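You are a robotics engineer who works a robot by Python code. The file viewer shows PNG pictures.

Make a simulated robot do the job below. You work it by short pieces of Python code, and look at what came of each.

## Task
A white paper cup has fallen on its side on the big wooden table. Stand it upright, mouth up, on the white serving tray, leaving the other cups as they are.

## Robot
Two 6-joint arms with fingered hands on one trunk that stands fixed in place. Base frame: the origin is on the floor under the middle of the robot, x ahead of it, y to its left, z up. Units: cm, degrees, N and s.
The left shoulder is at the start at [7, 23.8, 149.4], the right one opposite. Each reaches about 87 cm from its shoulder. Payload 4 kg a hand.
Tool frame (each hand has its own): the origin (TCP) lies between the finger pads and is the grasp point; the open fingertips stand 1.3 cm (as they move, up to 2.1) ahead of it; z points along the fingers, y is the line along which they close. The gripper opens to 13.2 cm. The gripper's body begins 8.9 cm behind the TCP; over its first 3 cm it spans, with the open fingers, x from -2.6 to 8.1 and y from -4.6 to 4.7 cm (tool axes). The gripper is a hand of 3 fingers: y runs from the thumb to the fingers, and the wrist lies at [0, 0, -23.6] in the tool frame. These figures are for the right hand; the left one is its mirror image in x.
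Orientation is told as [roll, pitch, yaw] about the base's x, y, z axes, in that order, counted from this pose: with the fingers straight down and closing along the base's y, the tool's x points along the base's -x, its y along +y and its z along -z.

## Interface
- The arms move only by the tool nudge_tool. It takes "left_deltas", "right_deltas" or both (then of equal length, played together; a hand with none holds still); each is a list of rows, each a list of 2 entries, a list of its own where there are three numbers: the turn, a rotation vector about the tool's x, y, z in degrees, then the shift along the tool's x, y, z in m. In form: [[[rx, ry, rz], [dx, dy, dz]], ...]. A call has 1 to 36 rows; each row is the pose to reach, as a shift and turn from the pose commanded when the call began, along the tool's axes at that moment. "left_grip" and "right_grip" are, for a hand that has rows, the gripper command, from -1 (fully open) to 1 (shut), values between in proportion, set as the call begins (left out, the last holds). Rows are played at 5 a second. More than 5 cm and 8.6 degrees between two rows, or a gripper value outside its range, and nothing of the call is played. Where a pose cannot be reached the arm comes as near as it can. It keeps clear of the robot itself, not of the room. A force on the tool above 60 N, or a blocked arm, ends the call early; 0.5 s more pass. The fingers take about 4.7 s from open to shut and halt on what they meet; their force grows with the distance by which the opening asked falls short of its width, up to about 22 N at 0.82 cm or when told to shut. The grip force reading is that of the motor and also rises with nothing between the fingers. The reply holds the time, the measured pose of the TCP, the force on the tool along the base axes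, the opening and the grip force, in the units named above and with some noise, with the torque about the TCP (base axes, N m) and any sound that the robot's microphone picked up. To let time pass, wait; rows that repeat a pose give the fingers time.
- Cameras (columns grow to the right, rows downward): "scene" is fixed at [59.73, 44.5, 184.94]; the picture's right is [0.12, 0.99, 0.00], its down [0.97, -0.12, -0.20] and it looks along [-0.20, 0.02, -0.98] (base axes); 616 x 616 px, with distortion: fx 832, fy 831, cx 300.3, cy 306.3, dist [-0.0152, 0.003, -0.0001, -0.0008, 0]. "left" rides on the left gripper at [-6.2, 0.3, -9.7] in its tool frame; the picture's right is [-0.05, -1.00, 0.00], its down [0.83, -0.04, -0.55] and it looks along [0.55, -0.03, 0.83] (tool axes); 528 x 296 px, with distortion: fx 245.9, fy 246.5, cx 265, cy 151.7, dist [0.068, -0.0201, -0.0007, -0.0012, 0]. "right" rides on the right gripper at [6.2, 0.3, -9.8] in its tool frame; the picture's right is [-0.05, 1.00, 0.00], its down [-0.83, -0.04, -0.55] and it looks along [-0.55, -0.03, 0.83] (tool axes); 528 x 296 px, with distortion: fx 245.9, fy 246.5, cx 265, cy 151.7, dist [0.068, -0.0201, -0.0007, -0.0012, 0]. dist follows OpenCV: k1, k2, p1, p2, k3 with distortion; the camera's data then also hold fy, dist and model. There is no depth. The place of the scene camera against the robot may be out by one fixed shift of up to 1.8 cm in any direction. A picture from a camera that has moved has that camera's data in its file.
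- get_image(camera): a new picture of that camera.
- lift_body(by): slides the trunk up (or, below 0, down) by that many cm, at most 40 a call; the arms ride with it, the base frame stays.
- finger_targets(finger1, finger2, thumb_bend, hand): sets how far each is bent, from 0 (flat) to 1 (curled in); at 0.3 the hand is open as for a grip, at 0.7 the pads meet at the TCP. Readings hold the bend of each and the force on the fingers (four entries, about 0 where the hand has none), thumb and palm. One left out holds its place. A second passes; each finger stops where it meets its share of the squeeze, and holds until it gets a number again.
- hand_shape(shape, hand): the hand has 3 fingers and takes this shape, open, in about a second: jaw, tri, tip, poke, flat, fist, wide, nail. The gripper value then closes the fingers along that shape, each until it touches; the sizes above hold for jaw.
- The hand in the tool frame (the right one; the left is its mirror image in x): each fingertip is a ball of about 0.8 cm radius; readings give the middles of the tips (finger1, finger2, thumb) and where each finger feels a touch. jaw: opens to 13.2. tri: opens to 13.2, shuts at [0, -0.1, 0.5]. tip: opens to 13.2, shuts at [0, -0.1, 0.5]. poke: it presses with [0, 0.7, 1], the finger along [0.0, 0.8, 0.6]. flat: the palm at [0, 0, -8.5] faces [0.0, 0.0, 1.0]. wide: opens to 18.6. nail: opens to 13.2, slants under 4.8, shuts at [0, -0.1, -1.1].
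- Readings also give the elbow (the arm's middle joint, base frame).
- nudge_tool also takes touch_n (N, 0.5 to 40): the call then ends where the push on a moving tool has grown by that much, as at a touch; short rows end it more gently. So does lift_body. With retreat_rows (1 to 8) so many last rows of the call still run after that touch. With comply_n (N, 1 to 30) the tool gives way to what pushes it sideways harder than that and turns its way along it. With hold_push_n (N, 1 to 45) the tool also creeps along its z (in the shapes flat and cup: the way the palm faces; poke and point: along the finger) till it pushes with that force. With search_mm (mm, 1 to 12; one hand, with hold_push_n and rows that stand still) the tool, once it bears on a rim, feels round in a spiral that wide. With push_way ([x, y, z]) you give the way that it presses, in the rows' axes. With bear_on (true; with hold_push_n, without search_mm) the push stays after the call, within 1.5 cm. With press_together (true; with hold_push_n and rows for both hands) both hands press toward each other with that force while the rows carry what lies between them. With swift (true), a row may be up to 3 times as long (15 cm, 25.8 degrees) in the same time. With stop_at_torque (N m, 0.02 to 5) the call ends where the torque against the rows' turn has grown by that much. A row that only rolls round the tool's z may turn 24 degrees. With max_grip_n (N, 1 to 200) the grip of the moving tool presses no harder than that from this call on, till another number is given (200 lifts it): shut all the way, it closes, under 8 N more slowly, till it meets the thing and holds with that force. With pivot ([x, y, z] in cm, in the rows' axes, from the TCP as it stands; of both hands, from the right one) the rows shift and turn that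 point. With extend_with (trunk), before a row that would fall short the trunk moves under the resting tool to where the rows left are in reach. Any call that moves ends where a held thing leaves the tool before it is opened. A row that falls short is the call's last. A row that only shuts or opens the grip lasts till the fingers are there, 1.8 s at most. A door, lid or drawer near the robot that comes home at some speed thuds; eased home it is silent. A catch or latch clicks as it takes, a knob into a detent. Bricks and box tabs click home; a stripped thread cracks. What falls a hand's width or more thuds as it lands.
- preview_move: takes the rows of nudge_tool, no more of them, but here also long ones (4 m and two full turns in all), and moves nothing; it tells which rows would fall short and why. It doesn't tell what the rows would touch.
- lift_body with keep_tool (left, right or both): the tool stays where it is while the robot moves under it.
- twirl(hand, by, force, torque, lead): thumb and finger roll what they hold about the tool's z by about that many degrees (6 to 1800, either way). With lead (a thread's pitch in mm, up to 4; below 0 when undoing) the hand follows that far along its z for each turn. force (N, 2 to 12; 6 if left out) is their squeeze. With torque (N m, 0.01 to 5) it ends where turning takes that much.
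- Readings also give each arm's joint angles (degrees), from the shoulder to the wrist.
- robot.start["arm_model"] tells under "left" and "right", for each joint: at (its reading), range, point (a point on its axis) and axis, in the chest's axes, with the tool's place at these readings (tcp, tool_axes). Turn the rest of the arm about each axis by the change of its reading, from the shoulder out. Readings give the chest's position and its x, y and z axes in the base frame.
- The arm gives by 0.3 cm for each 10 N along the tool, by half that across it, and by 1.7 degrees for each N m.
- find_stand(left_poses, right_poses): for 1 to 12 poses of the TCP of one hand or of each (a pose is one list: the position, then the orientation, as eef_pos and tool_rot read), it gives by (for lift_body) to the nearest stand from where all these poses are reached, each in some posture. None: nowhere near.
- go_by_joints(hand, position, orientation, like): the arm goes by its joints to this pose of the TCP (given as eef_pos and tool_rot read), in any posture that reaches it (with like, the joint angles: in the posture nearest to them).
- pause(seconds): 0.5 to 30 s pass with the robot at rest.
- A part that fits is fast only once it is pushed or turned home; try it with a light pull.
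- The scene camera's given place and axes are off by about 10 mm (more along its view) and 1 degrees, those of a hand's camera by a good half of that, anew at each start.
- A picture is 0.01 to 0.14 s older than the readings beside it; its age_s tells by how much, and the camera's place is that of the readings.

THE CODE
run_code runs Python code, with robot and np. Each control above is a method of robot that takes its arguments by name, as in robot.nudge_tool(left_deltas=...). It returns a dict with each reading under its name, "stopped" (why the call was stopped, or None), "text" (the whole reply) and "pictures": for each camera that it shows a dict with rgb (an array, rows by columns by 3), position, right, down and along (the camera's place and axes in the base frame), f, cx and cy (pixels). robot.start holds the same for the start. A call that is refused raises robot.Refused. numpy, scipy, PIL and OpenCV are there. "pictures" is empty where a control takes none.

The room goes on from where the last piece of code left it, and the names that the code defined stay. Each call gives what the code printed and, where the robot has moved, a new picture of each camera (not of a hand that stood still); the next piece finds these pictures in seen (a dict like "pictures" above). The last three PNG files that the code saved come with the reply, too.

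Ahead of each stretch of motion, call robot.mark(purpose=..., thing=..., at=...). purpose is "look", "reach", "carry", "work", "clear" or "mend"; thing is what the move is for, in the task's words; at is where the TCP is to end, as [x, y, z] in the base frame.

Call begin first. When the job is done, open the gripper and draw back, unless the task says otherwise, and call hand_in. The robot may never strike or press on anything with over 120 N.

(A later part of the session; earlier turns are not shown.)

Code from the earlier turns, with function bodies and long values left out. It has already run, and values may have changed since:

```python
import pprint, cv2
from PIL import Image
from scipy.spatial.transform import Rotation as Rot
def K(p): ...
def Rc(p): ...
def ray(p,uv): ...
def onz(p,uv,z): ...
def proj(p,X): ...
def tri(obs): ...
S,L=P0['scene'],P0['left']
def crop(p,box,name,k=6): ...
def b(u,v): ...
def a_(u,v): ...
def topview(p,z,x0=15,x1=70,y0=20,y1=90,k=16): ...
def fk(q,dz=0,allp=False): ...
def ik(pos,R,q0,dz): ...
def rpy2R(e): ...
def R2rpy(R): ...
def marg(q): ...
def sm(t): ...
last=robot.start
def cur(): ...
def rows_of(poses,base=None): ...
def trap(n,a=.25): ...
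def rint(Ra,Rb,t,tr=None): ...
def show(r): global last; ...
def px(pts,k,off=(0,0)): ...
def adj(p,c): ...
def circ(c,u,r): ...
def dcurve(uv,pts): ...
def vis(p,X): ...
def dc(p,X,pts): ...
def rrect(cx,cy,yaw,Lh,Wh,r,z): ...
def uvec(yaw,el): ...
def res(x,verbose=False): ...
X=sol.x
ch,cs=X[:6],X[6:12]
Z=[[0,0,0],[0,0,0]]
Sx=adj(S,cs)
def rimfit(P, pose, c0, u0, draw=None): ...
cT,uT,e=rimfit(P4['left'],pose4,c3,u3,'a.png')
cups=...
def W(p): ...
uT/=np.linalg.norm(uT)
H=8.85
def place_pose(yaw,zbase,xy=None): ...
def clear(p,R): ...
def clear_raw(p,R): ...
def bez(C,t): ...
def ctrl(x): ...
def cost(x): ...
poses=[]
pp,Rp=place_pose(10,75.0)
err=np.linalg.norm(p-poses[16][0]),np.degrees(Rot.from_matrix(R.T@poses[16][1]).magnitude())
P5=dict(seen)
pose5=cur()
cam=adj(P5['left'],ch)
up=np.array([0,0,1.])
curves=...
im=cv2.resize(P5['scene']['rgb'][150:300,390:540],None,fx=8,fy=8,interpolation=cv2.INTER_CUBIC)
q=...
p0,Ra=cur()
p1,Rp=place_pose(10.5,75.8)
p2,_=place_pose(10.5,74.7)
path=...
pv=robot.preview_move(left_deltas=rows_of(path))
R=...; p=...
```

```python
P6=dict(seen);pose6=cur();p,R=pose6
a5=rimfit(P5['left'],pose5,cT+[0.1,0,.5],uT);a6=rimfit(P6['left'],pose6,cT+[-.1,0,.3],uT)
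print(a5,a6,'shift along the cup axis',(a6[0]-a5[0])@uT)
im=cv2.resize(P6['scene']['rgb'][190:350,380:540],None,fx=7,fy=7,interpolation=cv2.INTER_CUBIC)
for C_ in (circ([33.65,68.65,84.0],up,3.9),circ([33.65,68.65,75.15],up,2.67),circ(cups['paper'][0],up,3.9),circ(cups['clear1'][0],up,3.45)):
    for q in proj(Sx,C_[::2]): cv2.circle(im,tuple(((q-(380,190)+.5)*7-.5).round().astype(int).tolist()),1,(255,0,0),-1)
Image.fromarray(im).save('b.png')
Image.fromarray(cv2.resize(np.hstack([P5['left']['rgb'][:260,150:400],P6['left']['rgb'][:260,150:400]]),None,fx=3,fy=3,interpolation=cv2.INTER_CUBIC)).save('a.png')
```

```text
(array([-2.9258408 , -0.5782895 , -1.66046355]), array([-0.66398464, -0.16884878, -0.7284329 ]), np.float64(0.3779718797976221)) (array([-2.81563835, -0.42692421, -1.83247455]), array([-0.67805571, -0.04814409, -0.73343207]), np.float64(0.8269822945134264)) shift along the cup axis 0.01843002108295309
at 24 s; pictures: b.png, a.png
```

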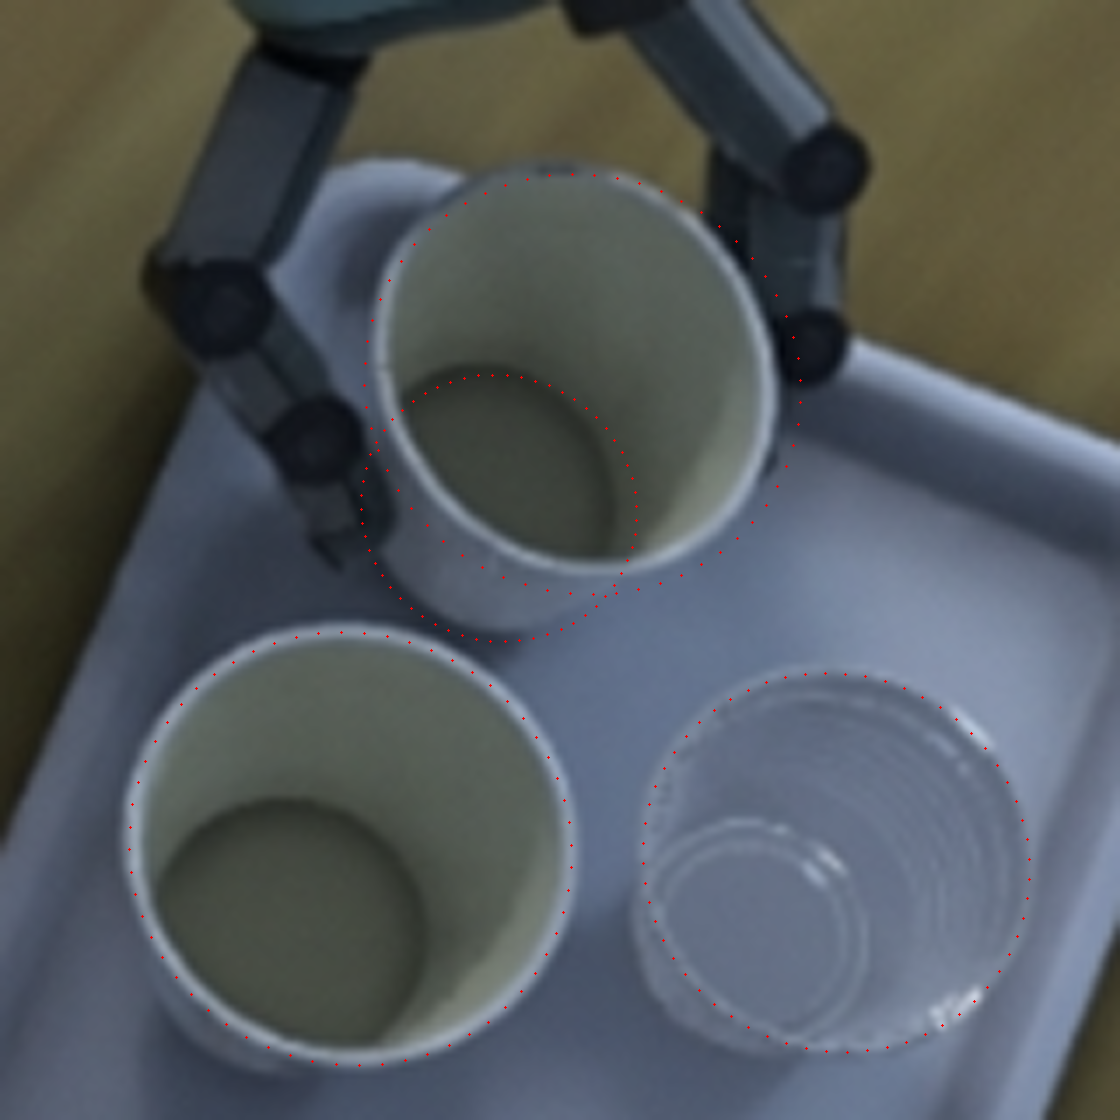

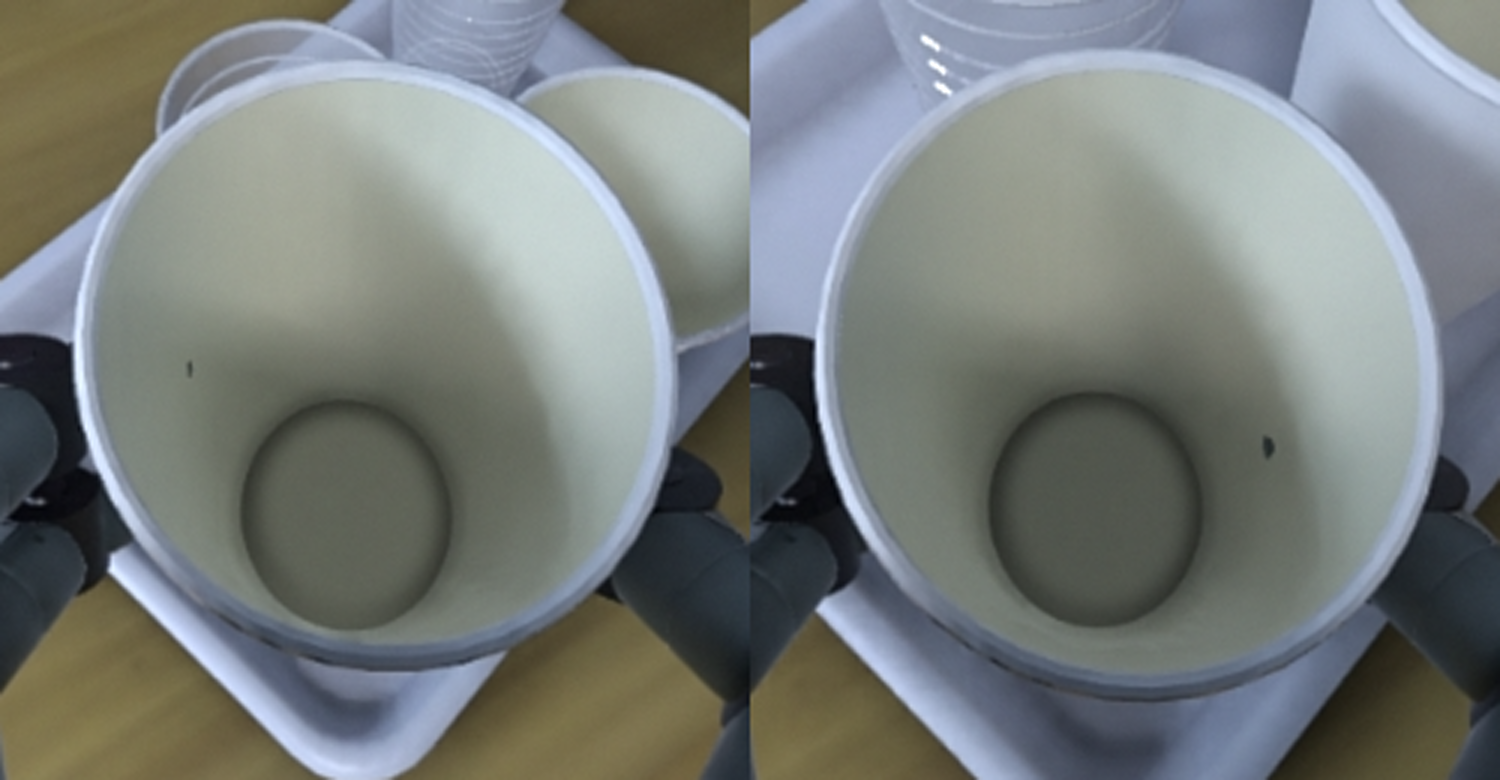

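```python
robot.mark(purpose='clear',thing='white paper cup',at=(cur()[0]+[0,0,18]).round(1).tolist())
show(robot.nudge_tool(left_deltas=[Z],left_grip=-0.55))
```

```text
stopped None
clock 25.2
left_eef_pos [33.4, 68.78, 79.67]
left_tool_rot [-1.3, -51.5, 11.7]
left_contact_force [-0.1, -0.2, -0.4]
left_mean force [-0.07, -0.21, -0.13]
left_moment [0.0, -0.01, -0.05]
left_opening 10.07
left_gripper_force 0.0
left_shape jaw
left_bend [0.39, 0.39, 0.4]
left_finger forces [0.0, 0.0, 0.1, 0.0, 0.1, 0.0]
left_fingertips [[-1.2, 5.97, 0.43], [1.19, 5.9, 0.49], [-0.01, -5.99, 0.36]]
left_joint angles [-43.9, 63.5, 0.0, 68.1, -154.6, -18.7, -42.8]
left_elbow [-0.74, 52.38, 118.6]
right_eef_pos [43.2, -23.68, 71.97]
right_contact_force [0.5, -0.4, -0.8]
left joints allow a turn about the tool's z of [130.0, -210.0]
chest position [0.16, 0.18, 131.08]
at 25 s; pictures: scene, left
```

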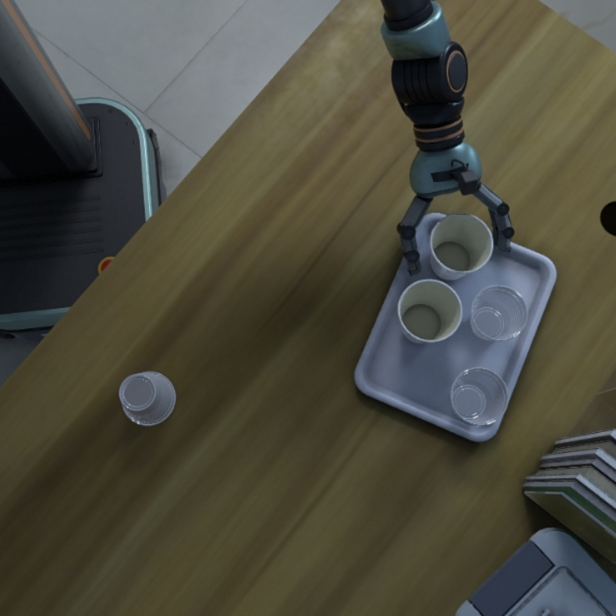

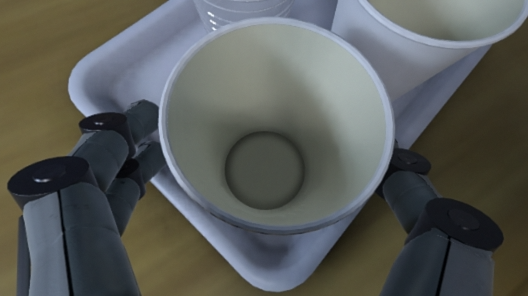

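```python
p,R=cur();c7,u7,e=rimfit(seen['left'],(p,R),cT,uT);cw=p+R@c7;print(cw,R@u7,e)
gap=[np.linalg.norm((p+R@np.array(t)-cw)[:2])-4.02-.8 for t in last['left_fingertips']];print(gap)
if min(gap)>.5:
    show(robot.lift_body(by=18))
```

```text
[33.49736609 68.46595548 83.97898382] [ 0.04266114 -0.00119589  0.99908888] 0.30322347172360337
[np.float64(1.5717077346896458), np.float64(1.4011290106705896), np.float64(0.8513422953431788)]
stopped None
clock 28.0
left_eef_pos [33.33, 68.81, 97.61]
left_tool_rot [-1.4, -51.5, 11.7]
left_contact_force [0.1, -0.7, 0.4]
left_moment [0.01, 0.0, -0.03]
left_opening 10.08
left_gripper_force 0.0
left_shape jaw
left_bend [0.39, 0.39, 0.4]
left_finger forces [0.0, 0.0, 0.0, 0.0, 0.0, 0.0]
left_fingertips [[-1.2, 5.97, 0.43], [1.19, 5.9, 0.49], [-0.01, -5.99, 0.36]]
left_joint angles [-43.5, 63.1, 0.0, 67.9, -155.8, -18.7, -42.0]
left_elbow [-0.74, 52.12, 136.62]
right_eef_pos [43.27, -23.72, 89.75]
right_contact_force [0.0, 0.0, 0.3]
chest position [0.28, 0.2, 149.15]
at 28 s; pictures: scene, right, left
```

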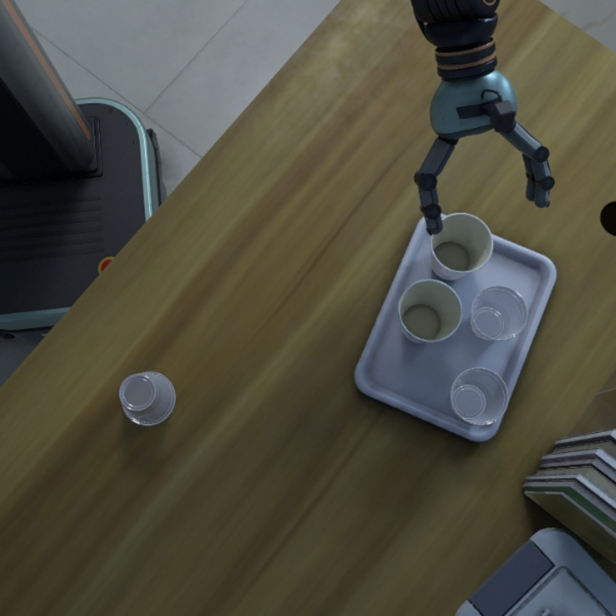

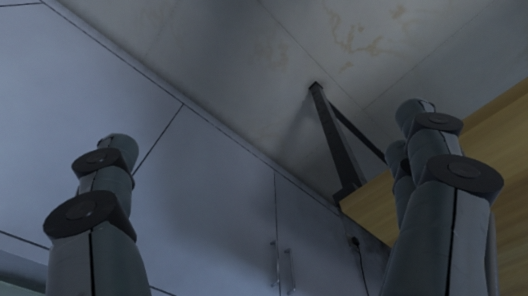

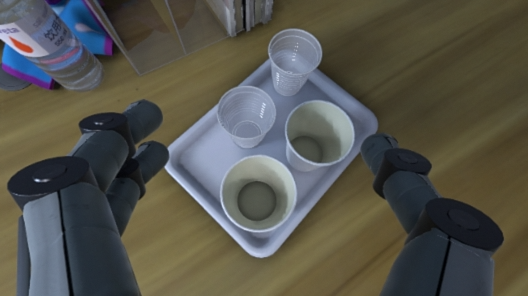

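```python
A=S['rgb'][190:450,100:570];B=seen['scene']['rgb'][190:450,100:570]
Image.fromarray(cv2.resize(np.vstack([B,np.clip(cv2.absdiff(A,B).astype(int)*4,0,255).astype(np.uint8)]),None,fx=2.5,fy=2.5,interpolation=cv2.INTER_CUBIC)).save('a.png')
crop(seen['left'],(150,20,400,270),'b.png',4)
```

```text
at 28 s; pictures: a.png, b.png
```

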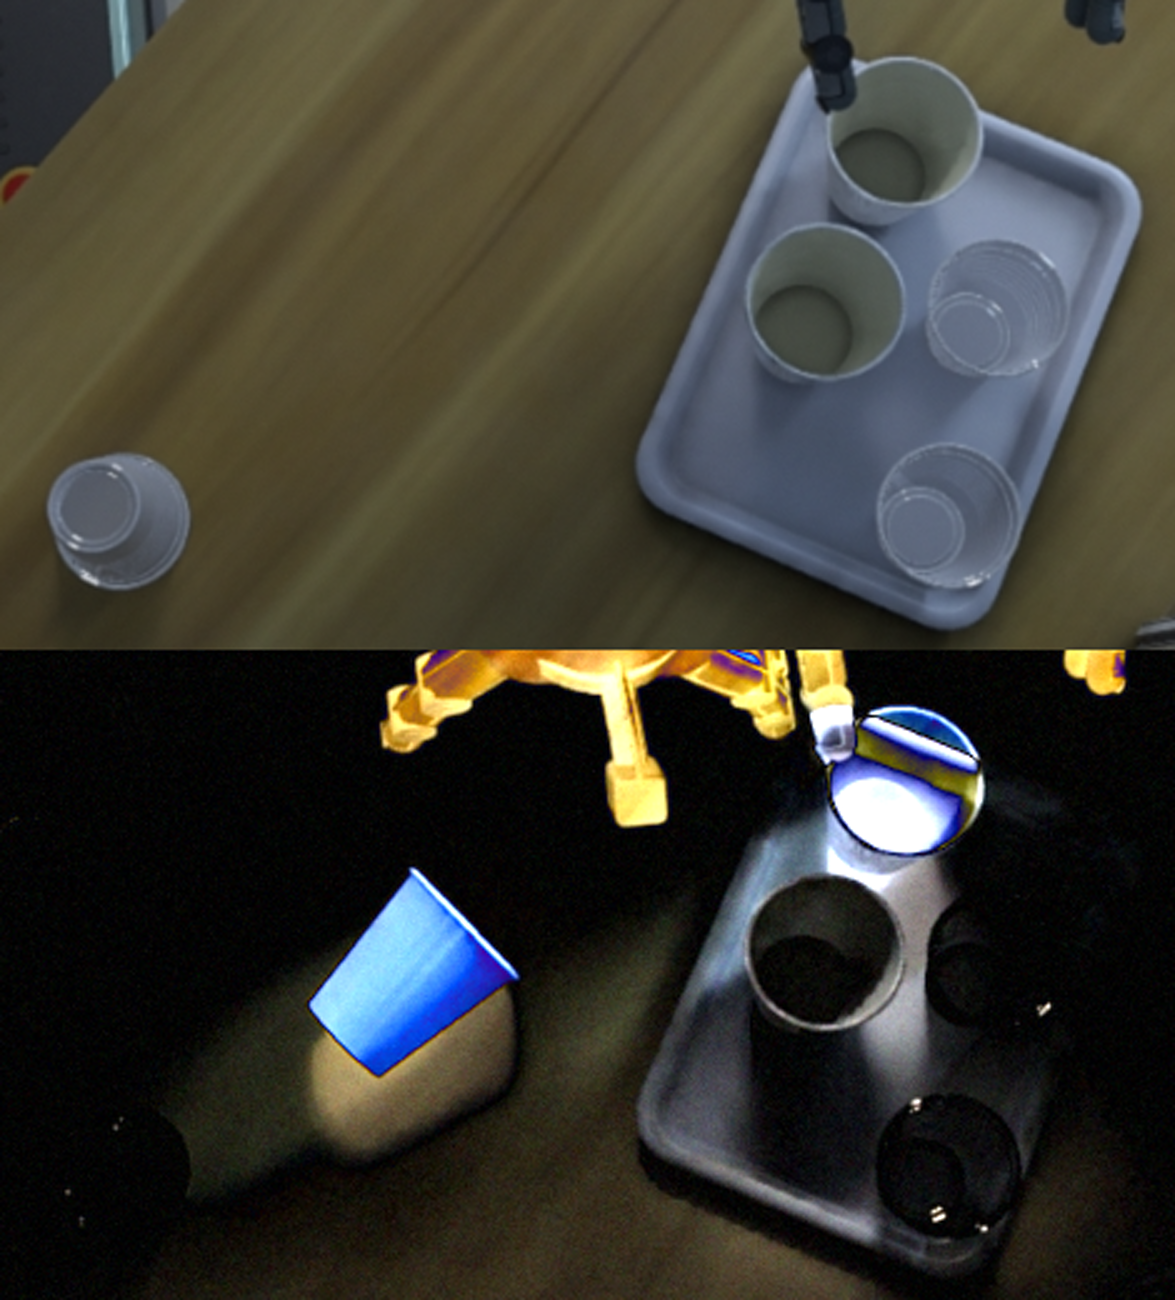

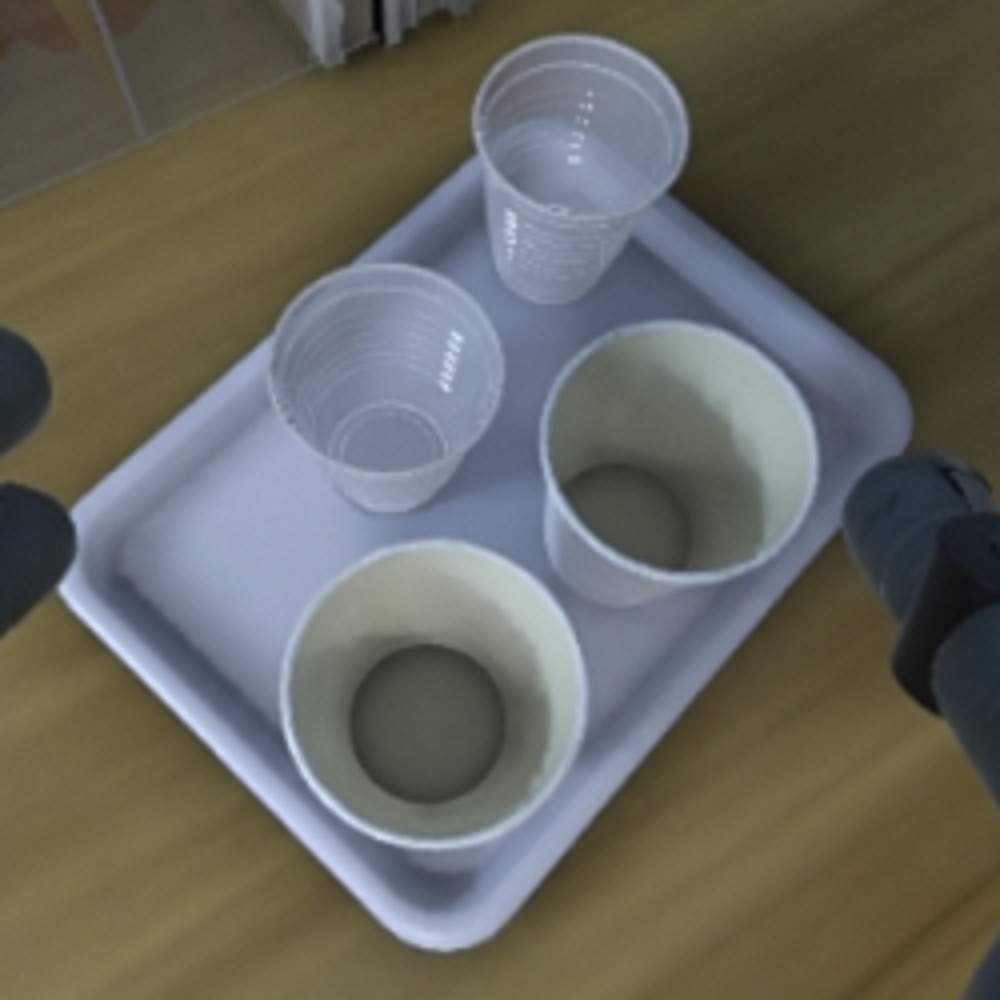

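Request:
hand_in()

```text
Handed in.
```

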